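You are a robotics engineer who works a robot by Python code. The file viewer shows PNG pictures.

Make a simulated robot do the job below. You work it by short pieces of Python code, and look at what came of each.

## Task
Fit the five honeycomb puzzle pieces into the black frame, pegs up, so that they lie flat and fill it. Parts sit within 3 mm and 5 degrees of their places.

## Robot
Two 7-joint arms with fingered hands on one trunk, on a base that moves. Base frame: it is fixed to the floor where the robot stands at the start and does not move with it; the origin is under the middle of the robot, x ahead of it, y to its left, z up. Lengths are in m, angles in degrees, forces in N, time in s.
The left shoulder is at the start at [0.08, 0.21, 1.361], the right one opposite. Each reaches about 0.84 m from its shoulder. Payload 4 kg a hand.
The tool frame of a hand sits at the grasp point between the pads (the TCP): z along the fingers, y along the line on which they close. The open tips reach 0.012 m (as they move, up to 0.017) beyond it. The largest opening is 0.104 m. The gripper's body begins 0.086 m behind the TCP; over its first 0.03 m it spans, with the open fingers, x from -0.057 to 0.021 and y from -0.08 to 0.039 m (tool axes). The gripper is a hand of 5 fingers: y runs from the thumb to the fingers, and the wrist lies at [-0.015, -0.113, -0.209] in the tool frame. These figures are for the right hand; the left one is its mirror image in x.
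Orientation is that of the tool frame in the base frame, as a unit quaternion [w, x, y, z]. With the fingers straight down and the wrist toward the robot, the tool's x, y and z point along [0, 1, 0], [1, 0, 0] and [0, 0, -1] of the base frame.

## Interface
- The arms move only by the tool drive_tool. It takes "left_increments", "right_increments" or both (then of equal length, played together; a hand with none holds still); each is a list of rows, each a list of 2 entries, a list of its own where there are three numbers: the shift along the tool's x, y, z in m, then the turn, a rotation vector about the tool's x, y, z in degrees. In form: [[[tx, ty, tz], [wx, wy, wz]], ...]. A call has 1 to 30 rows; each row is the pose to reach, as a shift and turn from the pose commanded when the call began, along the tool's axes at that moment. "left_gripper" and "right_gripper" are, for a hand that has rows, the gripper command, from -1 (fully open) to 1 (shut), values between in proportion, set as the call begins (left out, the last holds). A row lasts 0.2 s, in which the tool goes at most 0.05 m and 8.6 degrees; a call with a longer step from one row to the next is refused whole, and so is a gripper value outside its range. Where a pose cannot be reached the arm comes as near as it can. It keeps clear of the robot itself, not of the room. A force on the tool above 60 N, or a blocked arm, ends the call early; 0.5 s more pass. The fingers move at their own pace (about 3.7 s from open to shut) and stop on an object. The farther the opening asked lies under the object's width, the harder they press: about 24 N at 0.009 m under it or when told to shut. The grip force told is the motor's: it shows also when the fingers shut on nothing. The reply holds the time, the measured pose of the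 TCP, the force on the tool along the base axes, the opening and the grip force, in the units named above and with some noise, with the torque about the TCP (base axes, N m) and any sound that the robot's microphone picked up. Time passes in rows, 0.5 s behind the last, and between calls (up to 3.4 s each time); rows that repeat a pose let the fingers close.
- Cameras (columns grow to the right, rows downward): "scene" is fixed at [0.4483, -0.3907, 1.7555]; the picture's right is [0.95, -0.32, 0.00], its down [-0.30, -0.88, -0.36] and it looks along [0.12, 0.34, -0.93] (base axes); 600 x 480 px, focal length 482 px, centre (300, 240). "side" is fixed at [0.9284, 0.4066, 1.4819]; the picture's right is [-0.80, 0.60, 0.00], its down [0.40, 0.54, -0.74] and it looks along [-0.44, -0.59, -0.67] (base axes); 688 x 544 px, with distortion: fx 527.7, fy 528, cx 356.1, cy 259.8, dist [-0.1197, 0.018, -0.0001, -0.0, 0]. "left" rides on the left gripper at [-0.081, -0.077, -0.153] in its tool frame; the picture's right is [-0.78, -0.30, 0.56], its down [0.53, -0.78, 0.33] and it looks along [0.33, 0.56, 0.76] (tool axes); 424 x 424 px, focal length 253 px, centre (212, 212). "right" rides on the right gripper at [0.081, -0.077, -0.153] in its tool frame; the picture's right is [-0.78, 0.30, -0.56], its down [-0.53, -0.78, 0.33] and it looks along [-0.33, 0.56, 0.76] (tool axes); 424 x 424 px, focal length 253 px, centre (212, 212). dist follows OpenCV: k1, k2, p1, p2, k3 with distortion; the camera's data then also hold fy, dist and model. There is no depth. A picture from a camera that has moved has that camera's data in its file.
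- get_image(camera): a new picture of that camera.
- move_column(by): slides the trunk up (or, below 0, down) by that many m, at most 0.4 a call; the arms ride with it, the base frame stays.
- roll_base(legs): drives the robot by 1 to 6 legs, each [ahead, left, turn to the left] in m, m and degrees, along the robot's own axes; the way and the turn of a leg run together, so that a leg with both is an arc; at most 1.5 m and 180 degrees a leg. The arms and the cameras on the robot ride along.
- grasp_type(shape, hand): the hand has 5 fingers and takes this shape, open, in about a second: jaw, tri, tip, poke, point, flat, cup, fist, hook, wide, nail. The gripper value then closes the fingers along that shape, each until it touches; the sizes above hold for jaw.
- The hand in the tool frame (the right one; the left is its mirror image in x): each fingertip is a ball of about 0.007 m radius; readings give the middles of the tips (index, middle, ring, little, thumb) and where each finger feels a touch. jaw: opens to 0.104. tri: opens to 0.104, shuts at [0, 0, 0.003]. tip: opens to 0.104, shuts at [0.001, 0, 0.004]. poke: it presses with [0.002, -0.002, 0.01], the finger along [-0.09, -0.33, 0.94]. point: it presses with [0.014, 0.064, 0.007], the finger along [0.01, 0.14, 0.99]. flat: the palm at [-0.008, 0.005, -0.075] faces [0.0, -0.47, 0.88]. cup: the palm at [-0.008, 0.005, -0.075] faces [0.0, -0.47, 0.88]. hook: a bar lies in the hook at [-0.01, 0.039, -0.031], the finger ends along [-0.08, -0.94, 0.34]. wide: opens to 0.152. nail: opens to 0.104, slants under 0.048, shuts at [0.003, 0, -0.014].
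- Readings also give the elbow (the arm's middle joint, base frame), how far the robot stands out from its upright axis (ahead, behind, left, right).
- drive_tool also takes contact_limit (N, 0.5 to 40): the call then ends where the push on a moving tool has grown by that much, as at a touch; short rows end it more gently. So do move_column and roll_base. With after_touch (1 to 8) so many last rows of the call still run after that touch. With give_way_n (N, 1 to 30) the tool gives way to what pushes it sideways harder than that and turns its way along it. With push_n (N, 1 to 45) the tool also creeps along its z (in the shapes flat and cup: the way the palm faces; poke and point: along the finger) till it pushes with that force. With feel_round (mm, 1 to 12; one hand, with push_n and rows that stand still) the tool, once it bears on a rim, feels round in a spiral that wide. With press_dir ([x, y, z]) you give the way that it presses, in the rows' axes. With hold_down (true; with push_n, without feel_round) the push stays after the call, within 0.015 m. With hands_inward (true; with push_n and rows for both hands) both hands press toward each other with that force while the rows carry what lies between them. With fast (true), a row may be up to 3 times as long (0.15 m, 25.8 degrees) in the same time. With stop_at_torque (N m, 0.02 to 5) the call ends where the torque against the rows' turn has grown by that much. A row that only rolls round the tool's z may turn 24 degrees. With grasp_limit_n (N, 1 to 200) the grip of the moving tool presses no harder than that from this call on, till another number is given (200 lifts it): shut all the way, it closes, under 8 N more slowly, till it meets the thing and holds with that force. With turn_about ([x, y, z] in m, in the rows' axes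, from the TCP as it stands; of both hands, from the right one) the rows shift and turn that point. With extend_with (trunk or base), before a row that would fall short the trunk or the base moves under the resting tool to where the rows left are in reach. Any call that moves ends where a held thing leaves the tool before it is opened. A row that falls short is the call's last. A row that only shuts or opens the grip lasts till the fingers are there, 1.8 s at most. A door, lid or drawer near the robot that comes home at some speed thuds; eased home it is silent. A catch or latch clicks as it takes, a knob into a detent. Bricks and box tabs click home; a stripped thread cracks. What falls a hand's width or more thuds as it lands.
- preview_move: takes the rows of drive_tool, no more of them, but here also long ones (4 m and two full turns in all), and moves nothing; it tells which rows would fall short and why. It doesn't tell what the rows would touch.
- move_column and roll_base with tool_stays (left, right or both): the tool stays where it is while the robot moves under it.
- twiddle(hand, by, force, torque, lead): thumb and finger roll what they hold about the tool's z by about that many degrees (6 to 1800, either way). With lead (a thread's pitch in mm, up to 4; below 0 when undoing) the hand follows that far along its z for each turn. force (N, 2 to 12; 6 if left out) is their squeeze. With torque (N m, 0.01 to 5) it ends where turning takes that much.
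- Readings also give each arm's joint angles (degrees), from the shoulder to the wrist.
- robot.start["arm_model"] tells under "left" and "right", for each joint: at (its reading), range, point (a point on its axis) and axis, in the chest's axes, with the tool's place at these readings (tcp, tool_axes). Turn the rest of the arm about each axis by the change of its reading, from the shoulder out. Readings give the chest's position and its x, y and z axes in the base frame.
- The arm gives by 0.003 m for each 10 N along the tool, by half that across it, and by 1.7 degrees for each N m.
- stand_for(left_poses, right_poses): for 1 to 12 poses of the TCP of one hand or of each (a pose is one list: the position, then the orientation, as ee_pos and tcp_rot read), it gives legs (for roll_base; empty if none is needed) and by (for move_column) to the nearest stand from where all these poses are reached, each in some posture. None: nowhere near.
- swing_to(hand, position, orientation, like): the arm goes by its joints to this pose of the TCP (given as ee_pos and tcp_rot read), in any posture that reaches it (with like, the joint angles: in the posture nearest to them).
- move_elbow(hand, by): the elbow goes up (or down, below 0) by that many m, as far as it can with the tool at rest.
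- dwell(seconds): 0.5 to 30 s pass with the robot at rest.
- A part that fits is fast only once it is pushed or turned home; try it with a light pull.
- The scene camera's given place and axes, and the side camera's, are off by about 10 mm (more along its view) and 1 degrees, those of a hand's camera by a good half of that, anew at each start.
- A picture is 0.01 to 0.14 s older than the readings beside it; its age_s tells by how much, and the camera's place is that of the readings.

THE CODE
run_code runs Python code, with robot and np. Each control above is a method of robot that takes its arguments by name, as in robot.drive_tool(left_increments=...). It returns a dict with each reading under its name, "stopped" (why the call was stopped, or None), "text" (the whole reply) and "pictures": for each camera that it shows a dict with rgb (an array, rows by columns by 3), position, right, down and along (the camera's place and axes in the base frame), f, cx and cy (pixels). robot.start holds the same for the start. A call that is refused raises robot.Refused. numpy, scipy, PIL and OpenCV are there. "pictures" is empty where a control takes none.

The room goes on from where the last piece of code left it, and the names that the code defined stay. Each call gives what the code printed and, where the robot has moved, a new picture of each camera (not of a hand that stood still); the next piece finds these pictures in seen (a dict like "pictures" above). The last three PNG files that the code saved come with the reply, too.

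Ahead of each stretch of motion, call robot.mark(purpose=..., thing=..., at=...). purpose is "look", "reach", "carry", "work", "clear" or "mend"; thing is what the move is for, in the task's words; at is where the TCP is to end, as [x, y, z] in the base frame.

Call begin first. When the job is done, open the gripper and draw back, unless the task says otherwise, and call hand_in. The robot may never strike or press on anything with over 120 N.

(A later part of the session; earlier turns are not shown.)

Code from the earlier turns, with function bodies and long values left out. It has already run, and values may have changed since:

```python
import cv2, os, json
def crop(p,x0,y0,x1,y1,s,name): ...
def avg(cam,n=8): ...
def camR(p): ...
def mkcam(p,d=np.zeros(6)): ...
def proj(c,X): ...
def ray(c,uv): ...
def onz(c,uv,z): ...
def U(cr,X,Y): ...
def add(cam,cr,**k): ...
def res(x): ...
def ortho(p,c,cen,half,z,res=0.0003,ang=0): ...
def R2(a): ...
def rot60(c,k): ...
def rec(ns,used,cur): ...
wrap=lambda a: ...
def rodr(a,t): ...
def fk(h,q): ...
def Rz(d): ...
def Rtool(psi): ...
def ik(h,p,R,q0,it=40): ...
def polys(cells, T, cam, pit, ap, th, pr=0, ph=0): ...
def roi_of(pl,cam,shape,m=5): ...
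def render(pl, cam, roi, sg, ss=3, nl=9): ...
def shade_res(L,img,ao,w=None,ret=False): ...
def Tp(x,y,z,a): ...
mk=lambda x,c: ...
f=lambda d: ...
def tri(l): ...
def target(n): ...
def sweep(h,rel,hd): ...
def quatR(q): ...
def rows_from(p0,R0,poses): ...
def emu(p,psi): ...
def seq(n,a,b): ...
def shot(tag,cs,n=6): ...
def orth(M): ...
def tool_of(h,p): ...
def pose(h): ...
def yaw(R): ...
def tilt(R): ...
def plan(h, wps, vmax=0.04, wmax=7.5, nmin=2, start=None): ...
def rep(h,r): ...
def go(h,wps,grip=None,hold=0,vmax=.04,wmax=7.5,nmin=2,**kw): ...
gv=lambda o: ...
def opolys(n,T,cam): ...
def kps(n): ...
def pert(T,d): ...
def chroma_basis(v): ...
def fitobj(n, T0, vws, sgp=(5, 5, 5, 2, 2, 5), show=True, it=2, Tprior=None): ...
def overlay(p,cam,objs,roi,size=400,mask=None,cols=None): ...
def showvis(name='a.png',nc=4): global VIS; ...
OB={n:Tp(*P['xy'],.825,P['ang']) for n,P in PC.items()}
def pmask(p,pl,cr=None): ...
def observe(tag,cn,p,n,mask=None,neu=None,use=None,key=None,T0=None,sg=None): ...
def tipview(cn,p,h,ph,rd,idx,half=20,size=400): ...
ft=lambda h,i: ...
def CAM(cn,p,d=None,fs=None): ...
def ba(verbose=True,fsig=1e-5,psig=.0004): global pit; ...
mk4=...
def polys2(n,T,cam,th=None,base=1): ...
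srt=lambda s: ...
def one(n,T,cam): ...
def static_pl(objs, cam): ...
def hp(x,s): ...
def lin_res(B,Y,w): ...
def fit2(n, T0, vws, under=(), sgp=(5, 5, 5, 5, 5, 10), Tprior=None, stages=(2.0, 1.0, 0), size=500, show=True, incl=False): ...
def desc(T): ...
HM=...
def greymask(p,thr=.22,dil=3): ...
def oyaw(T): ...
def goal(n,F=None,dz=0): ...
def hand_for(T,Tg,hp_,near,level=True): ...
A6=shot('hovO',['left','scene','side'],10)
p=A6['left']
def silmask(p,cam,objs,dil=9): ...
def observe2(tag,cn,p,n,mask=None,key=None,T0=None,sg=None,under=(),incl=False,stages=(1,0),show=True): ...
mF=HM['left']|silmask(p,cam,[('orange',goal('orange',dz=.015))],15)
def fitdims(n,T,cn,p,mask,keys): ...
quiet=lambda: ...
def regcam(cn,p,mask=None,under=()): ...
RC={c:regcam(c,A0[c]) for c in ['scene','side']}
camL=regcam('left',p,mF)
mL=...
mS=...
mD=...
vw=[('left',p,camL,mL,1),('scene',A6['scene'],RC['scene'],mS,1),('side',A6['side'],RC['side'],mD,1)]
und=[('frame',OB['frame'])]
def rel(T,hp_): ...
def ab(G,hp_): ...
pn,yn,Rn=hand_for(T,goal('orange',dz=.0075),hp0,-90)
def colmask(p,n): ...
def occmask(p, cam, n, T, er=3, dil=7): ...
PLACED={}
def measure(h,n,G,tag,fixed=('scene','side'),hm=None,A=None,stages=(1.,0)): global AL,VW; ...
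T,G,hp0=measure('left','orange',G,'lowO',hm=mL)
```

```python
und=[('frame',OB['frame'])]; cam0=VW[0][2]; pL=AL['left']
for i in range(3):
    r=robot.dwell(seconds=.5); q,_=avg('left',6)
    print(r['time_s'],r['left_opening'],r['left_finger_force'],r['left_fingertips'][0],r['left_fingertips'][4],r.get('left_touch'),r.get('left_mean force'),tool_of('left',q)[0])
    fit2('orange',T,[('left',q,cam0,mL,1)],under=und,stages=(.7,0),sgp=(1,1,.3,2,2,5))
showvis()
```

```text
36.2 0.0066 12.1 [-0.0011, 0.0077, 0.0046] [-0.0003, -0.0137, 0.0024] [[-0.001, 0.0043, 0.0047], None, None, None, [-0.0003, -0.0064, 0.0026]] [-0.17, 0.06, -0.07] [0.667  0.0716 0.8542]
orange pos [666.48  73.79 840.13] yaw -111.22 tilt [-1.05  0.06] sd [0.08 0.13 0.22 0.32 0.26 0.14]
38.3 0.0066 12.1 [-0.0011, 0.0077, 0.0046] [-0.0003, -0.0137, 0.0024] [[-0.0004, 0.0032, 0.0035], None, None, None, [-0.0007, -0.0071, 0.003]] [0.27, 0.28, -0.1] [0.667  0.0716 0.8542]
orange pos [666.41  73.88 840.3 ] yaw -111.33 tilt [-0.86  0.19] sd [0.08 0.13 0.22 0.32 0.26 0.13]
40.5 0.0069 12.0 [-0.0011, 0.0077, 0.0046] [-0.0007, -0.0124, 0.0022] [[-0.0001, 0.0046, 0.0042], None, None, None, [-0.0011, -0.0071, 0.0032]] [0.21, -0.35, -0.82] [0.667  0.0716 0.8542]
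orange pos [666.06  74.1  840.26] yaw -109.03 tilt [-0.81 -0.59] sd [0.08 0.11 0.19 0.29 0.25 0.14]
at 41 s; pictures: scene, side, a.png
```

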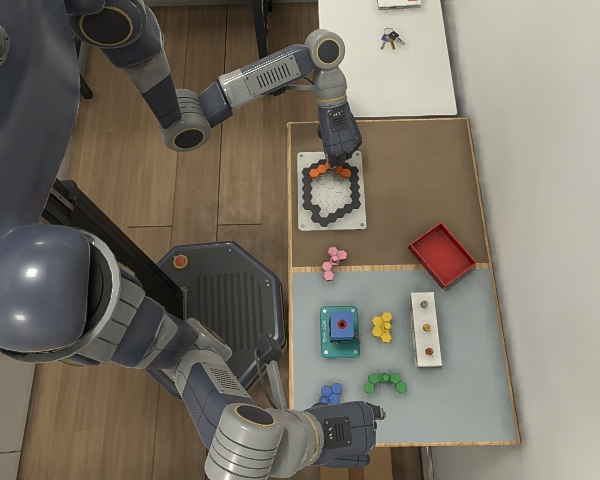

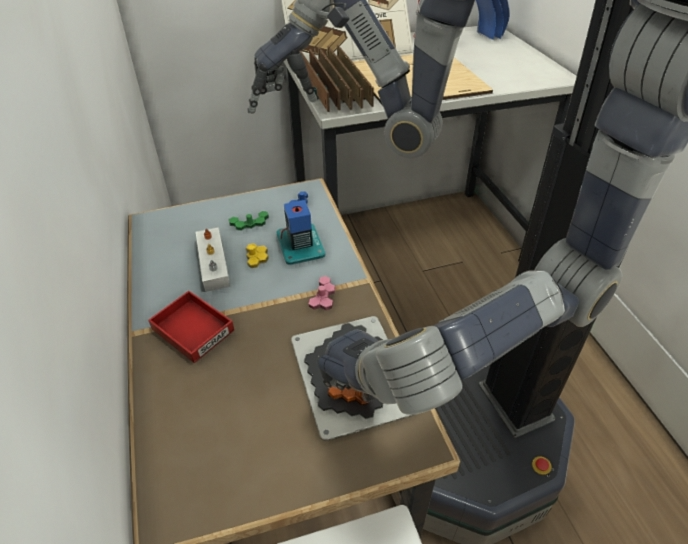

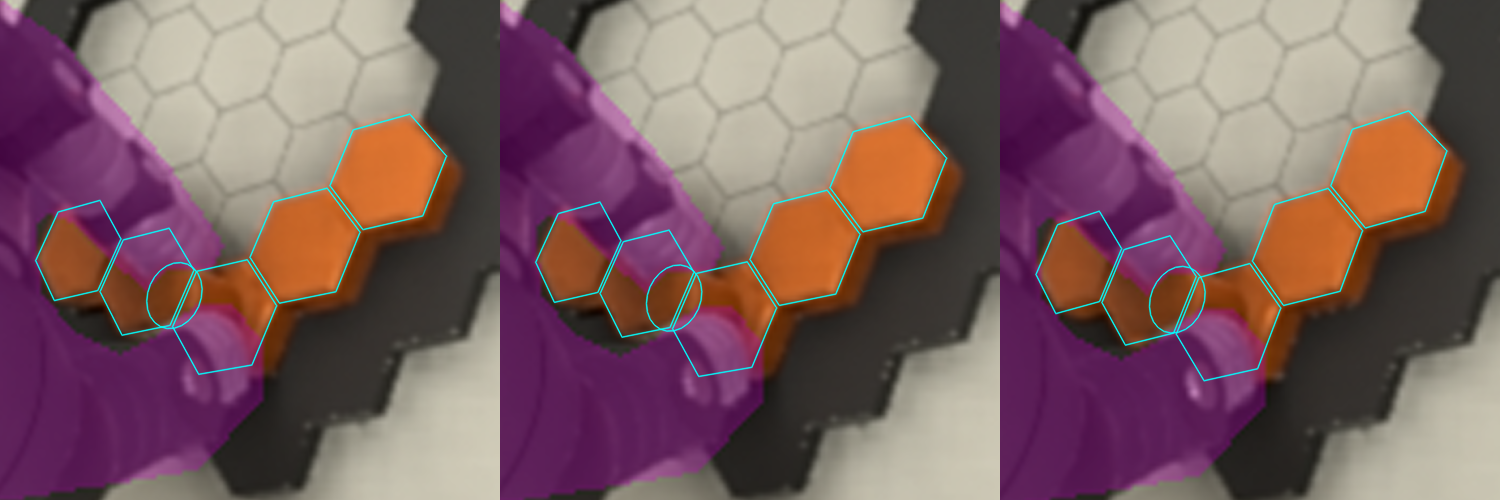

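```python
T,G,hp0=measure('left','orange',G,'lowO2',hm=mL)
def seat_pose(n,T,hp0,dz,off=(0,0),dyaw=0,level=False):
    g=goal(n,dz=dz); g=(Rz(dyaw)@g[0],g[1]+np.r_[off,0]); return hand_for(T,g,hp0,yaw(hp0[1]),level)
a=seat_pose('orange',T,hp0,.0065,off=(-.00005,-.00015)); b=seat_pose('orange',T,hp0,-.001,off=(-.00005,-.00015)); print(a[:2],b[:2])
if abs(a[1]-yaw(hp0[1]))<4 and np.linalg.norm(a[0]-hp0[0])<.003:
    r=go('left',[a,b],vmax=.0015,wmax=1,contact_limit=3)
```

```text
hand [0.667  0.0716 0.8542] -93.67 pred pos [666.64  73.79 839.95] yaw -112.23 tilt [-0.06  1.46]
frame pos [647.51  16.11 829.52] yaw 10.97 tilt [ 0.14 -0.07] sd [0.01 0.03 0.05 0.03 0.03 0.02]
orange pos [666.1   74.54 840.53] yaw -110.30 tilt [ 0.01 -0.44] sd [0.09 0.14 0.24 0.31 0.25 0.14]
orange pos [666.39  73.98 839.9 ] yaw -110.88 tilt [0.17 0.73] sd [0.05 0.05 0.1  0.31 0.17 0.09]
orange pos [667.05  74.16 839.23] yaw -112.25 tilt [-1.47 -0.33] sd [0.12 0.13 0.25 0.78 0.64 0.25]
goal pos [666.85  73.11 832.8 ] yaw -108.99 tilt [0. 0.]
cell errors mm [[-0.46, 0.87, 7.1], [-1.46, 0.02, 7.42], [-0.96, 0.45, 7.26], [-0.57, 1.51, 7.2], [-0.69, 2.16, 7.29]] mean [-0.83  1.    7.26]
(array([0.6675, 0.0706, 0.8536]), np.float64(-91.7817751216987)) (array([0.6675, 0.0706, 0.8461]), np.float64(-91.7817751216987))
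11 rows
t 47.6 stop stopped in row 11 (left hand): the force on the tool changed by as much as was asked; the commanded pose now lies on the row's line, as far along as the tool got | pos [0.6668 0.0712 0.8498] yaw -91.89 tilt [-0.62 -3.08] F [-0.5, 1.2, 1.6] open 0.006 grip 12.2
  tips [-0.0011, 0.0077, 0.0046] [-0.001, -0.0129, 0.0028] q [9.5, 9.2, 6.9, 88.7, 39.4, -98.6, -87.2]
   left_touch [[-0.0014, 0.0025, 0.0039], None, None, None, [-0.0012, -0.008, 0.0034]]
   left joints allow a turn about the tool's z of [150.0, -170.0]
   stopped in row 11 (left hand) the force on the tool changed by as much as was asked; the commanded pose now lies on the row's line, as far along as the tool got
at 48 s; pictures: scene, left, side, a.png
```

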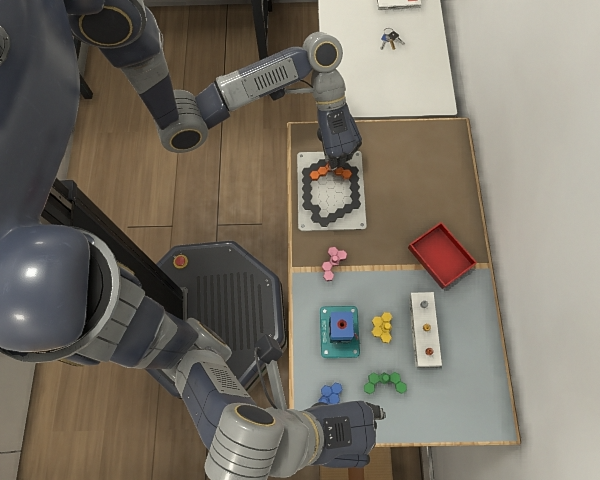

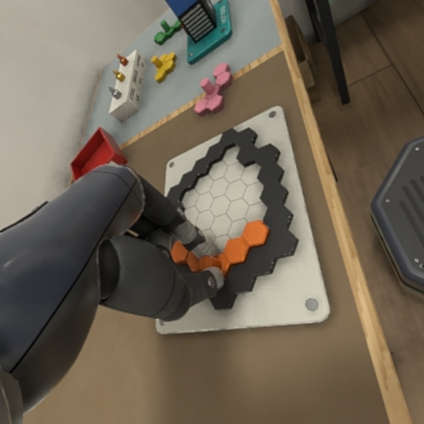

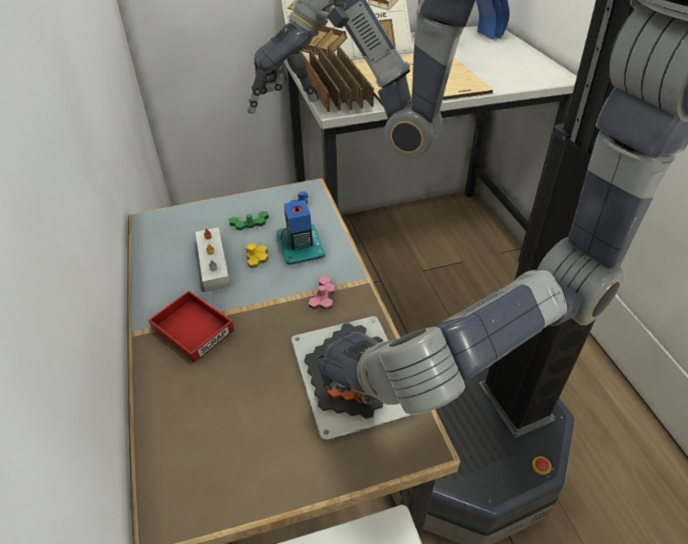

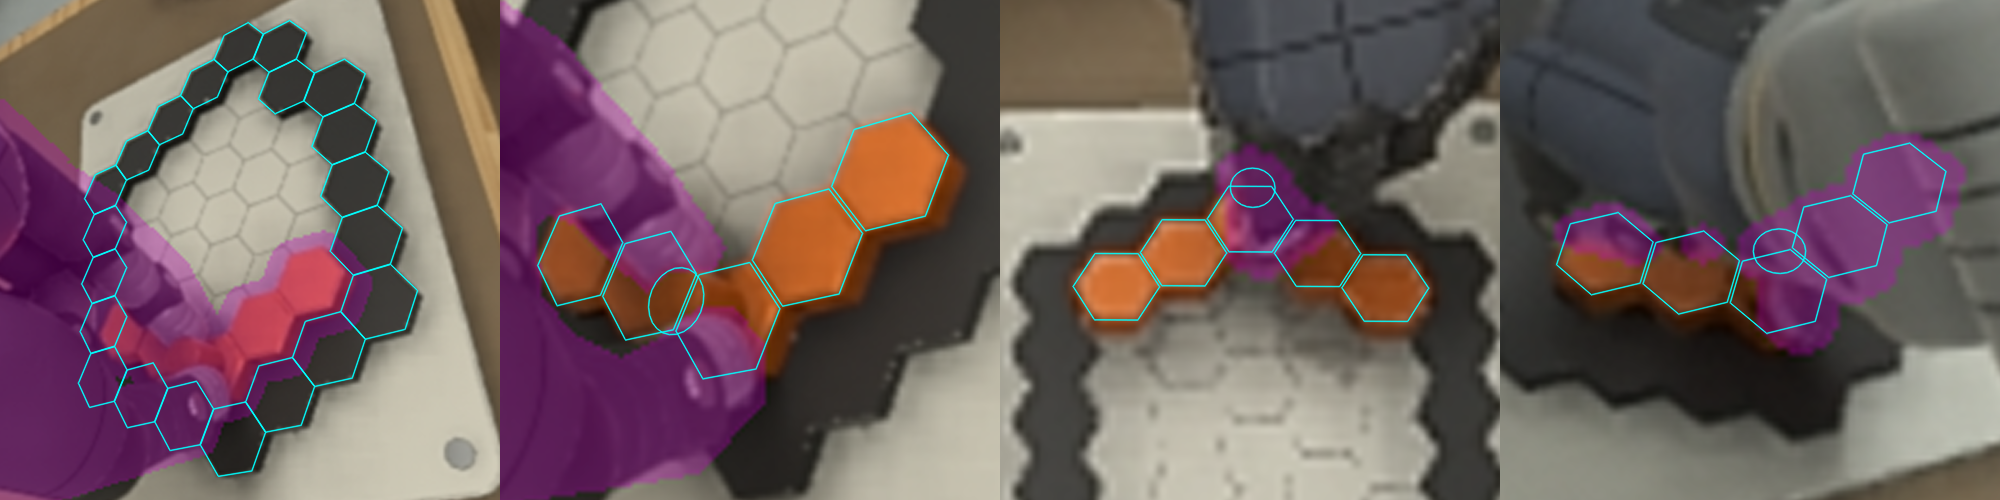

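```python
T,G,hp0=measure('left','orange',G,'inO',hm=mL)
crop(AL['left'],160,190,300,310,8,'b.png'); crop(AL['scene'],300,145,365,195,14,'c.png')
```

```text
hand [0.6667 0.0711 0.8499] -91.89 pred pos [666.03  73.49 835.66] yaw -109.09 tilt [-0.08  0.85]
frame pos [646.82  17.04 830.54] yaw 10.91 tilt [0.16 0.  ] sd [0.01 0.03 0.04 0.02 0.03 0.01]
orange pos [666.51  73.25 835.84] yaw -108.45 tilt [-2.15  2.04] sd [0.08 0.11 0.2  0.3  0.24 0.13]
orange pos [666.99  72.54 834.72] yaw -108.96 tilt [-1.92  3.42] sd [0.04 0.04 0.09 0.29 0.15 0.08]
orange pos [667.23  72.53 834.32] yaw -109.83 tilt [-2.33  3.17] sd [0.11 0.11 0.2  0.69 0.54 0.19]
goal pos [666.85  73.11 832.8 ] yaw -108.99 tilt [0. 0.]
cell errors mm [[0.14, -0.57, 1.92], [0.11, -0.48, 4.58], [0.13, -0.53, 3.25], [0.15, -0.6, 1.49], [0.16, -0.62, 1.06]] mean [ 0.14 -0.56  2.46]
at 50 s; pictures: a.png, b.png, c.png
```

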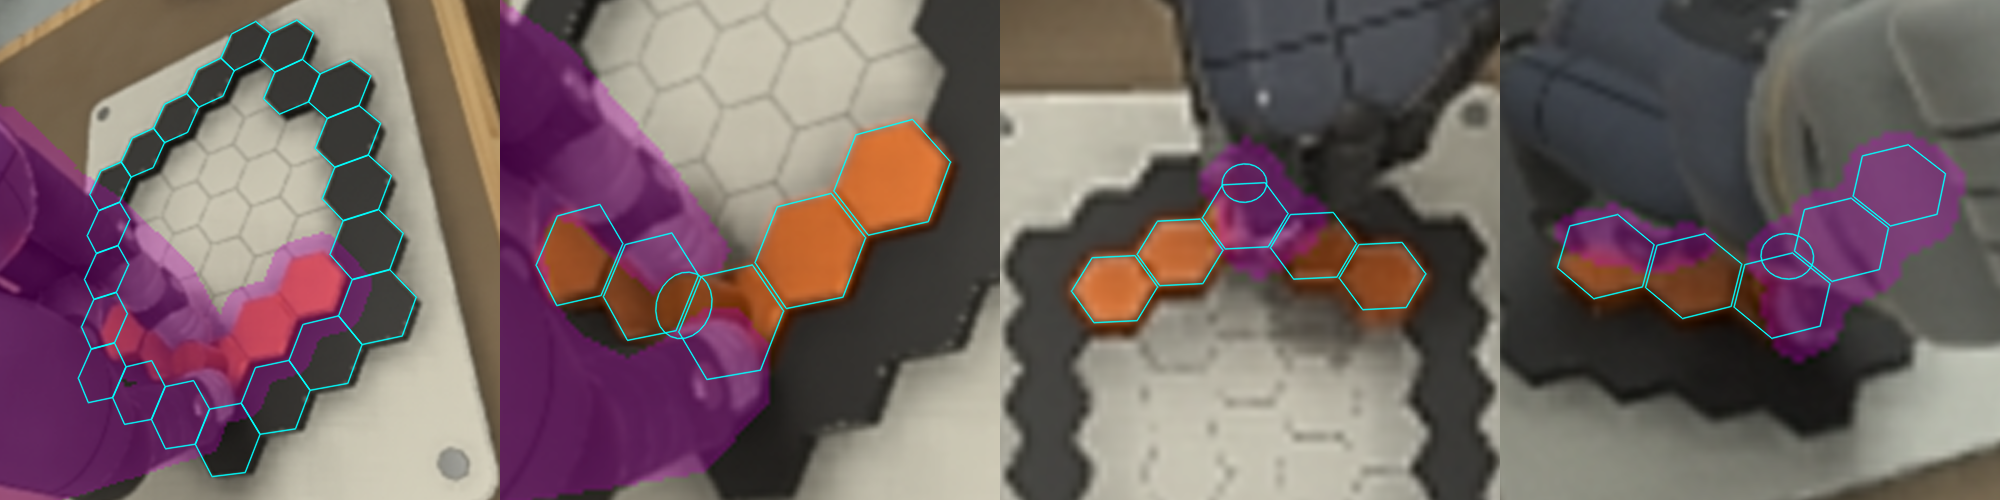

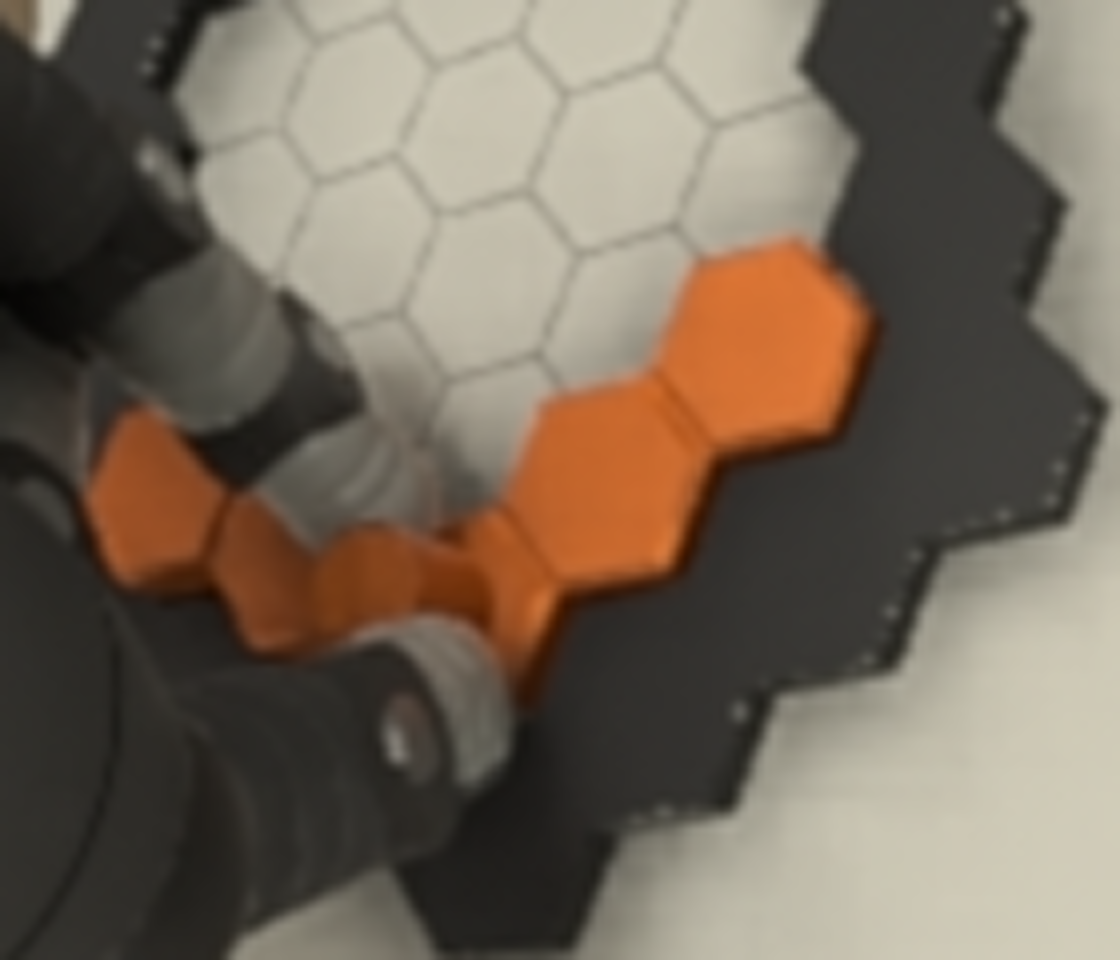

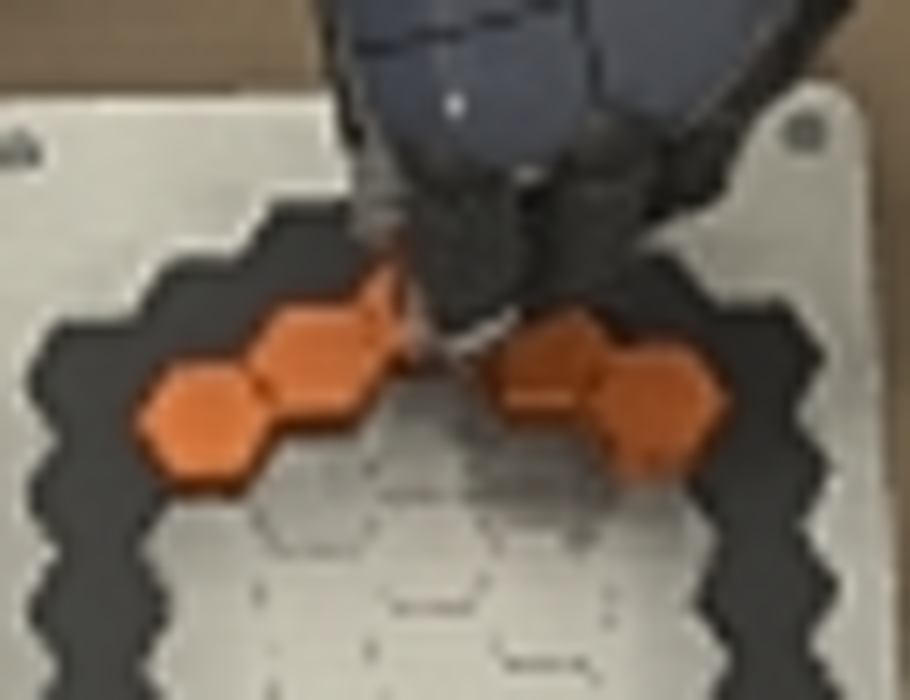

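```python
p0,R0=pose('left')
robot.mark(purpose='work',thing='orange puzzle piece',at=(p0+[-.0003,.0005,-.003]).tolist())
y0=yaw(R0)
r=go('left',[(p0+[-.0004,.0006,-.0005],y0+1,Rz(1)@R0),(p0+[-.0003,.0005,-.0035],y0+.7,Rz(.7)@R0)],vmax=.001,wmax=.7,hold=2,contact_limit=6)
T,G,hp0=measure('left','orange',G,'inO2',hm=mL)
crop(AL['left'],160,190,300,310,8,'b.png')
```

```text
8 rows
t 53.8 stop None | pos [0.6671 0.0711 0.8485] yaw -90.87 tilt [-0.56 -3.34] F [-0.6, 1.3, 4.8] open 0.006 grip 12.4
  tips [-0.0025, 0.0077, 0.0042] [-0.001, -0.0129, 0.0028] q [9.6, 8.8, 7.1, 88.8, 39.5, -97.9, -86.8]
   left_mean force [0.09, 1.43, 5.73]
   left_touch [[-0.0018, 0.0039, 0.0041], None, None, None, [-0.0011, -0.0079, 0.0027]]
   right_mean force [0.14, 0.41, -0.51]
   left joints allow a turn about the tool's z of [150.0, -170.0]
hand [0.6671 0.0711 0.8485] -90.87 pred pos [667.46  72.42 833.31] yaw -107.93 tilt [-2.    3.63]
frame pos [647.16  16.48 830.49] yaw 10.97 tilt [0.22 0.16] sd [0.01 0.03 0.04 0.02 0.03 0.01]
orange pos [666.34  73.08 835.12] yaw -108.72 tilt [-1.73  3.53] sd [0.06 0.09 0.17 0.28 0.19 0.1 ]
orange pos [666.62  72.61 834.41] yaw -109.21 tilt [-1.16  4.  ] sd [0.04 0.04 0.09 0.27 0.14 0.07]
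orange pos [666.85  72.22 833.63] yaw -110.50 tilt [-0.5   3.97] sd [0.12 0.11 0.2  0.66 0.5  0.2 ]
goal pos [666.85  73.11 832.8 ] yaw -108.99 tilt [0. 0.]
cell errors mm [[-0.23, -0.5, 1.61], [-0.37, -0.51, 4.24], [-0.3, -0.51, 2.93], [-0.24, -0.43, 1.48], [-0.26, -0.36, 1.34]] mean [-0.28 -0.46  2.32]
at 54 s; pictures: scene, side, a.png, b.png
```

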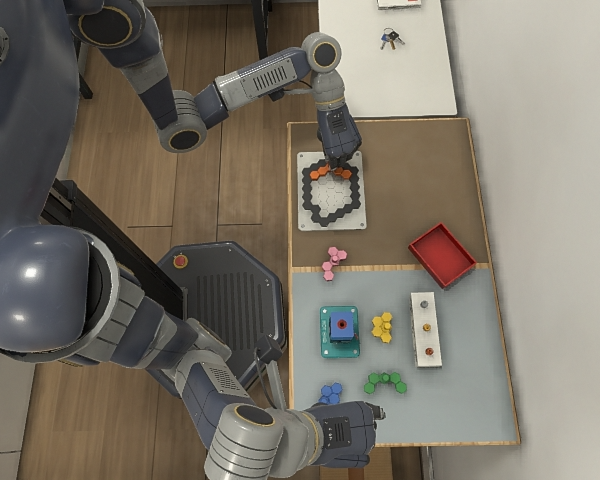

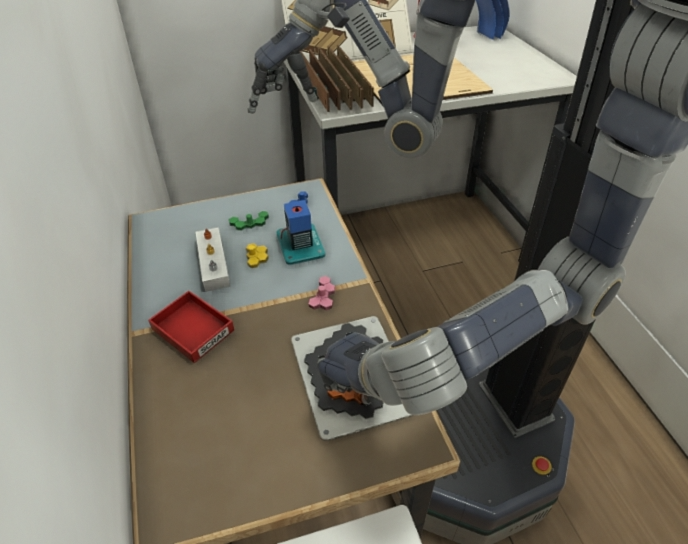

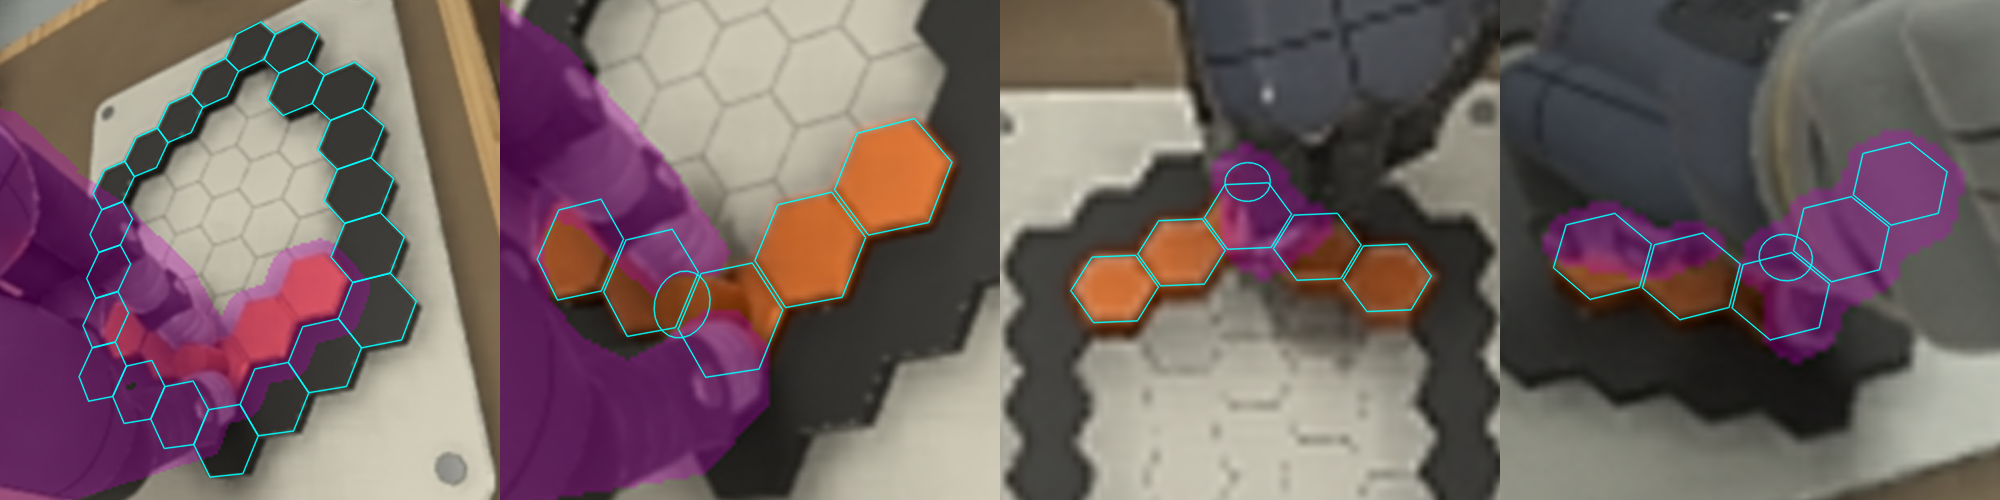

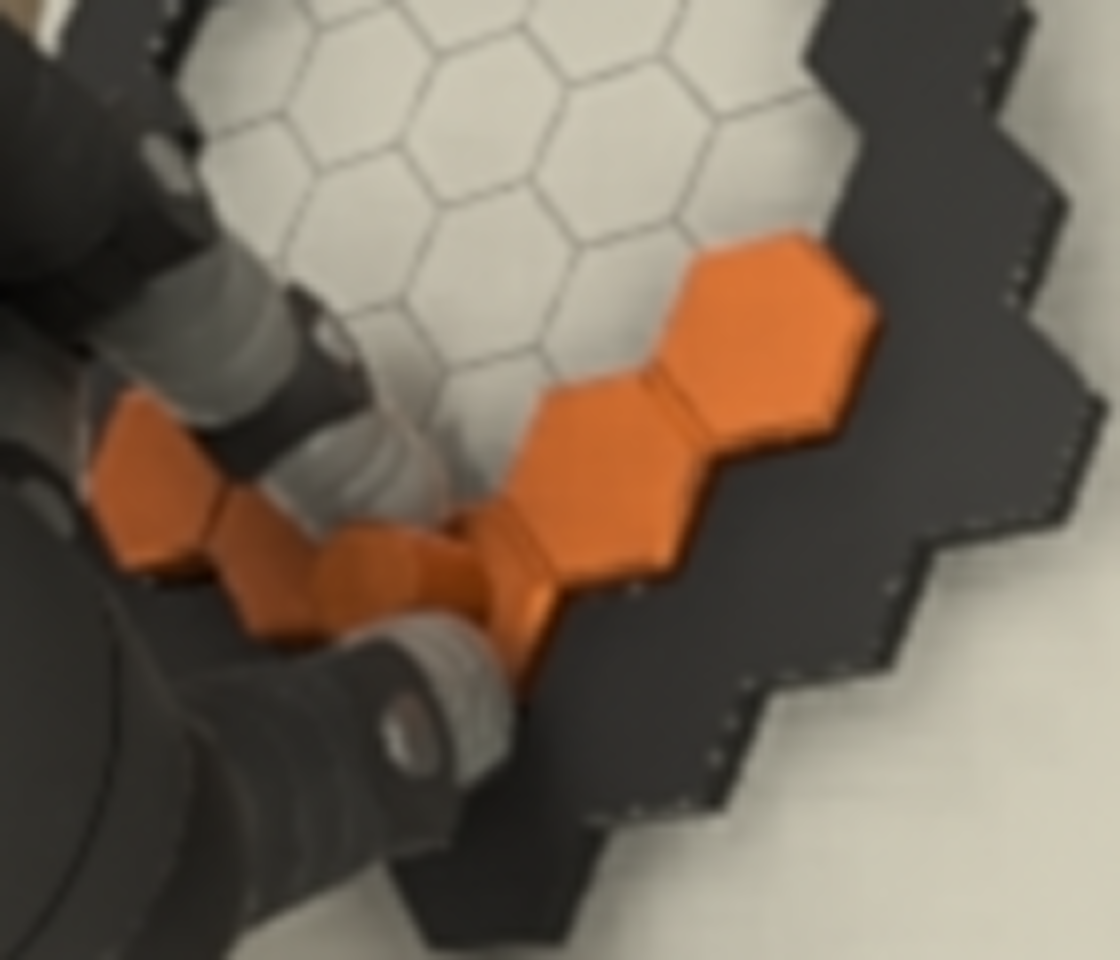

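```python
p0,R0=pose('left'); y0=yaw(R0); Rn=Rtool(y0+.7); pn=T[1]+Rn@R0.T@(p0-T[1])+[0,.0009,.0008]
robot.mark(purpose='work',thing='orange puzzle piece',at=pn.tolist())
r=go('left',[(pn,y0+.7)],vmax=.001,wmax=1.2,hold=2)
T,G,hp0=measure('left','orange',G,'inO3',hm=mL)
crop(AL['left'],160,190,300,310,8,'b.png')
```

```text
7 rows
t 57.7 stop None | pos [0.6674 0.0705 0.8488] yaw -90.79 tilt [ 0.07 -0.1 ] F [0.3, 2.2, 4.8] open 0.008 grip 12.0
  tips [-0.0004, 0.0084, 0.0044] [-0.0016, -0.0134, 0.0019] q [8.5, 8.4, 5.9, 90.5, 36.6, -97.1, -84.9]
   left_mean force [0.2, 1.41, 4.82]
   left_touch [[-0.0007, 0.0036, 0.0042], None, None, None, [-0.0014, -0.0079, 0.0022]]
   right_mean force [-0.24, -0.31, 0.16]
   left joints allow a turn about the tool's z of [150.0, -170.0]
hand [0.6675 0.0704 0.8488] -90.79 pred pos [667.09  72.75 834.85] yaw -109.17 tilt [-1.8   0.76]
frame pos [648.06  16.19 831.11] yaw 10.88 tilt [ 0.2  -0.06] sd [0.01 0.03 0.04 0.02 0.03 0.01]
orange pos [666.21  73.41 835.35] yaw -108.60 tilt [-0.95  2.51] sd [0.1  0.11 0.23 0.32 0.25 0.11]
orange pos [666.59  72.8  834.3 ] yaw -108.82 tilt [-1.07  2.98] sd [0.04 0.04 0.09 0.29 0.14 0.06]
orange pos [666.97  72.85 833.59] yaw -110.18 tilt [-2.67  2.39] sd [0.11 0.11 0.19 0.66 0.53 0.19]
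goal pos [666.85  73.11 832.8 ] yaw -108.99 tilt [0. 0.]
cell errors mm [[-0.26, -0.32, 1.5], [-0.19, -0.19, 3.55], [-0.23, -0.25, 2.52], [-0.25, -0.38, 1.34], [-0.24, -0.44, 1.17]] mean [-0.23 -0.31  2.02]
at 58 s; pictures: scene, left, side, a.png, b.png
```

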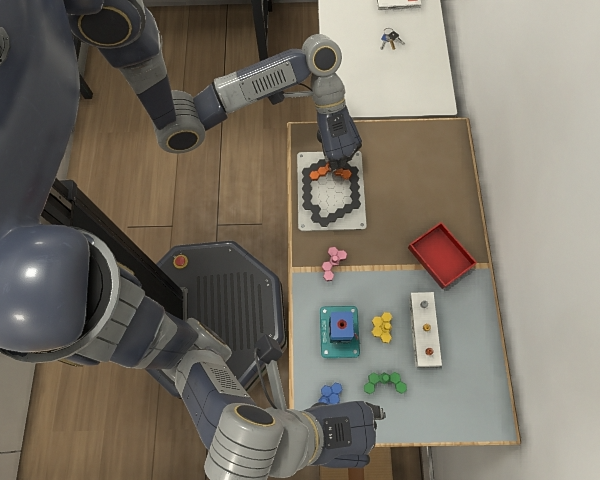

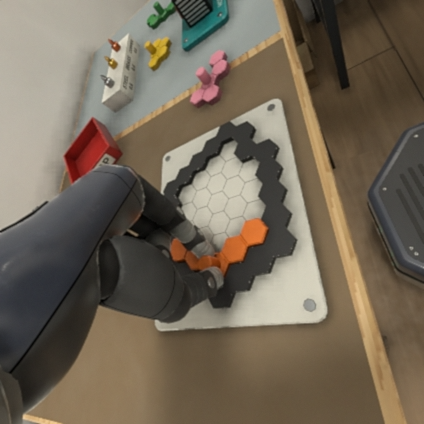

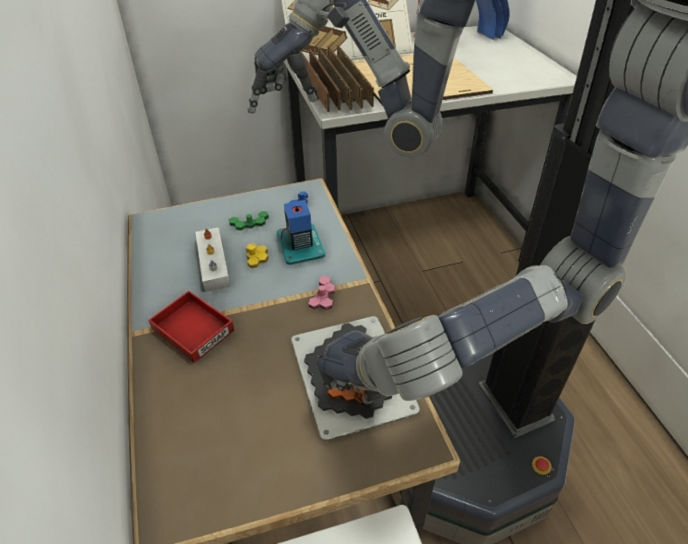

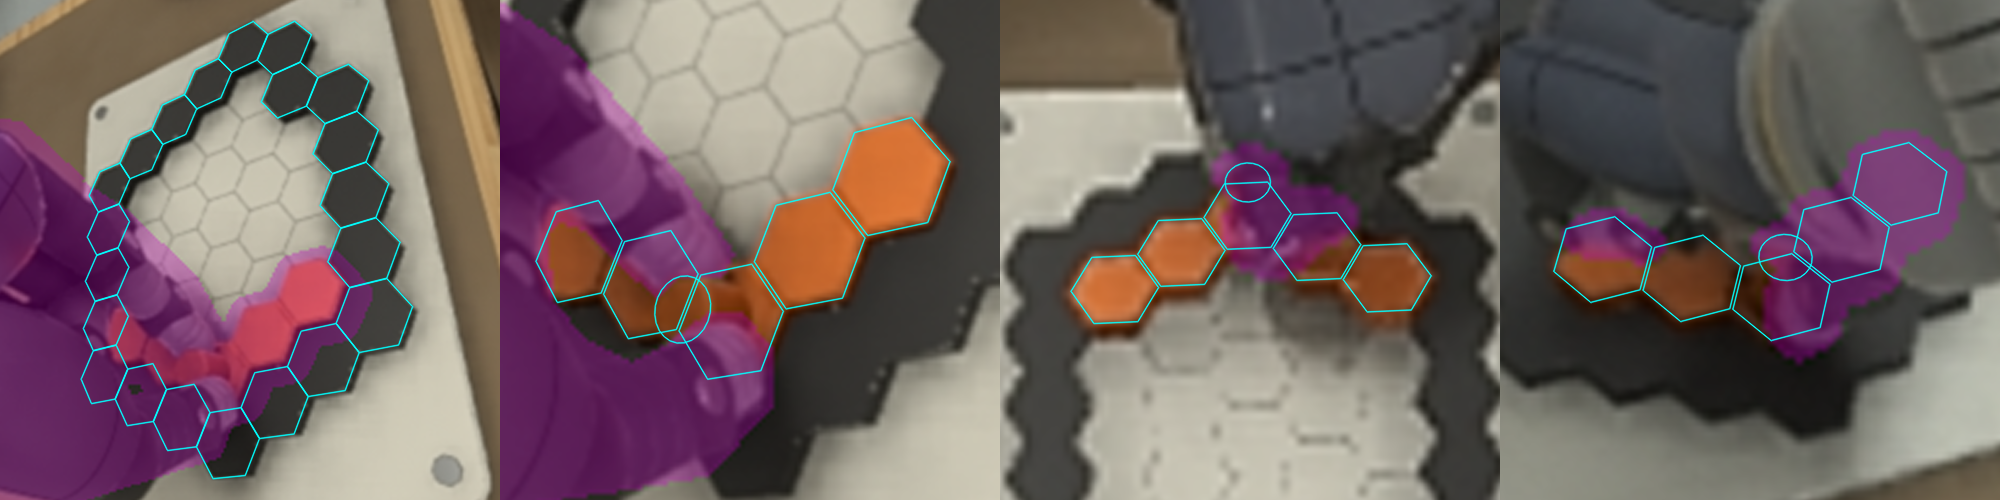

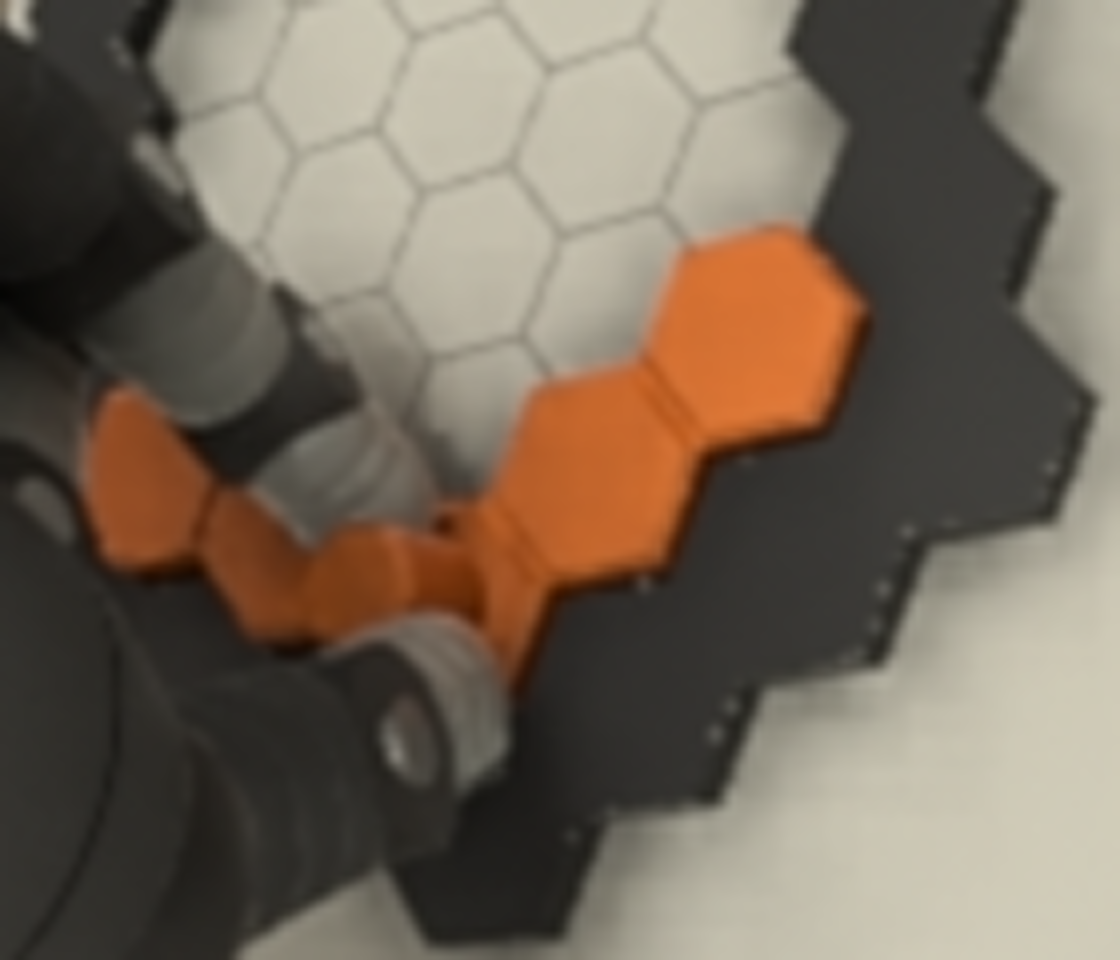

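```python
p0,R0=pose('left'); y0=yaw(R0)
robot.mark(purpose='clear',thing='orange puzzle piece',at=(p0+[0,0,.04]).tolist())
rows=[[[0,0,-.001],[0,0,0]],[[0,0,-.002],[0,0,0]],[[0,0,-.003],[0,0,0]],[[0,0,-.005],[0,0,0]],[[0,0,-.012],[0,0,0]],[[0,0,-.024],[0,0,0]],[[0,0,-.036],[0,0,0]],[[0,0,-.042],[0,0,0]]]
r=robot.drive_tool(left_increments=[[[0,0,0],[0,0,0]]]+rows,left_gripper=gv(.028)); rep('left',r)
```

```text
t 63.7 stop None | pos [0.6673 0.0712 0.89  ] yaw -90.62 tilt [ 0.07 -0.03] F [0.0, 0.4, 0.4] open 0.031 grip 0.1
  tips [0.0001, 0.0228, 0.0047] [0.0, -0.022, 0.003] q [8.5, 10.6, 5.9, 96.2, 37.1, -103.3, -80.1]
   left joints allow a turn about the tool's z of [160.0, -150.0]
at 64 s; pictures: scene, left, side
```

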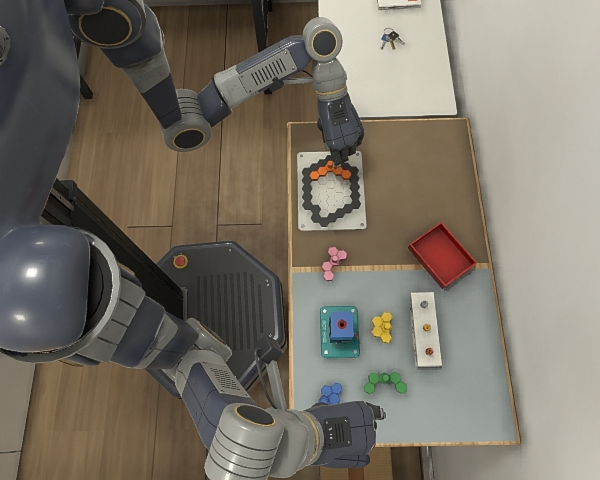

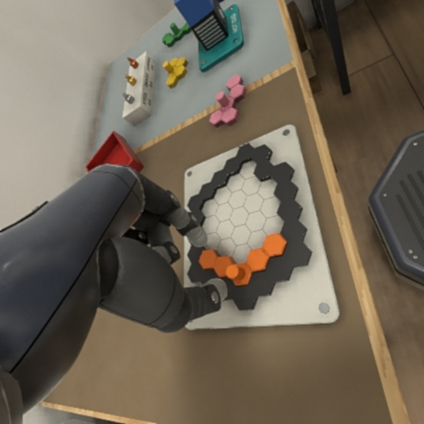

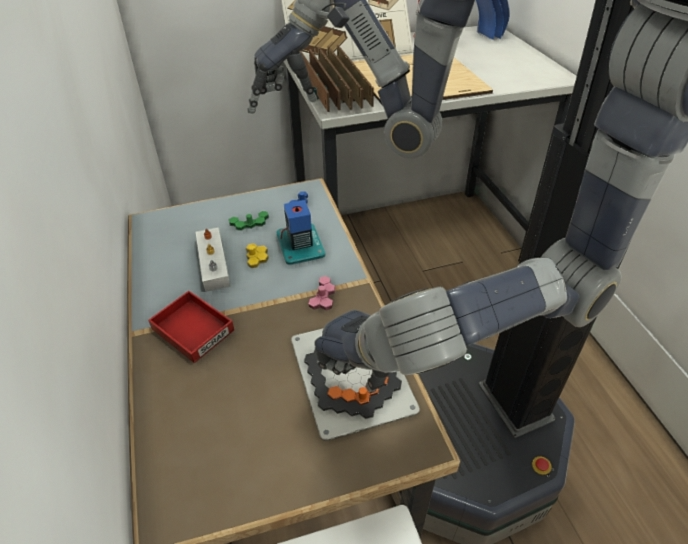

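```python
def check(h,n,tag,hm=None,fixed=('scene','side')):
    global AL
    A=shot(tag,[h,*fixed],8); AL=A; p=A[h]; T0=goal(n,dz=.0005); und=[('frame',OB['frame'])]+[(k,v) for k,v in PLACED.items() if k!=n]
    hm=HM[h] if hm is None else hm
    cam=regcam(h,p,hm|silmask(p,CAM(h,p),[(n,T0)],9),under=und[1:])
    vw=[(h,p,cam,hm|occmask(p,cam,n,T0,5),1)]+[(c,A[c],RC[c],occmask(A[c],RC[c],n,T0,5),1) for c in fixed]
    T=fit2(n,T0,vw,under=und,stages=(.7,0),incl=True)
    g=goal(n); K=kps(n)[:5]; e=(K@T[0].T+T[1]-K@g[0].T-g[1])*1000
    print('goal',desc(g)); print('cell errors mm',e.round(2).tolist(),'mean',e.mean(0).round(2)); showvis(); return T
HO={'left':mk4|pmask(p,[[(0,225),(100,158),(135,162),(160,185),(151,200),(151,320),(100,320),(30,424),(0,424)],[(140,250),(185,275),(200,320),(175,340),(140,335)]])}
T=check('left','orange','setO',HO['left'])
crop(AL['left'],170,200,320,330,8,'b.png'); crop(AL['side'],315,360,385,415,14,'c.png')
```

```text
frame pos [647.54  17.13 832.07] yaw 10.94 tilt [0.15 0.02] sd [0.02 0.02 0.05 0.03 0.03 0.02]
orange pos [666.66  72.86 833.11] yaw -108.57 tilt [0.21 0.91] sd [0.03 0.03 0.06 0.15 0.1  0.05]
goal pos [666.85  73.11 832.8 ] yaw -108.99 tilt [0. 0.]
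cell errors mm [[-0.19, -0.26, 0.31], [0.03, -0.06, 0.68], [-0.08, -0.16, 0.5], [-0.17, -0.4, 0.44], [-0.14, -0.54, 0.57]] mean [-0.11 -0.28  0.5 ]
at 65 s; pictures: a.png, b.png, c.png
```

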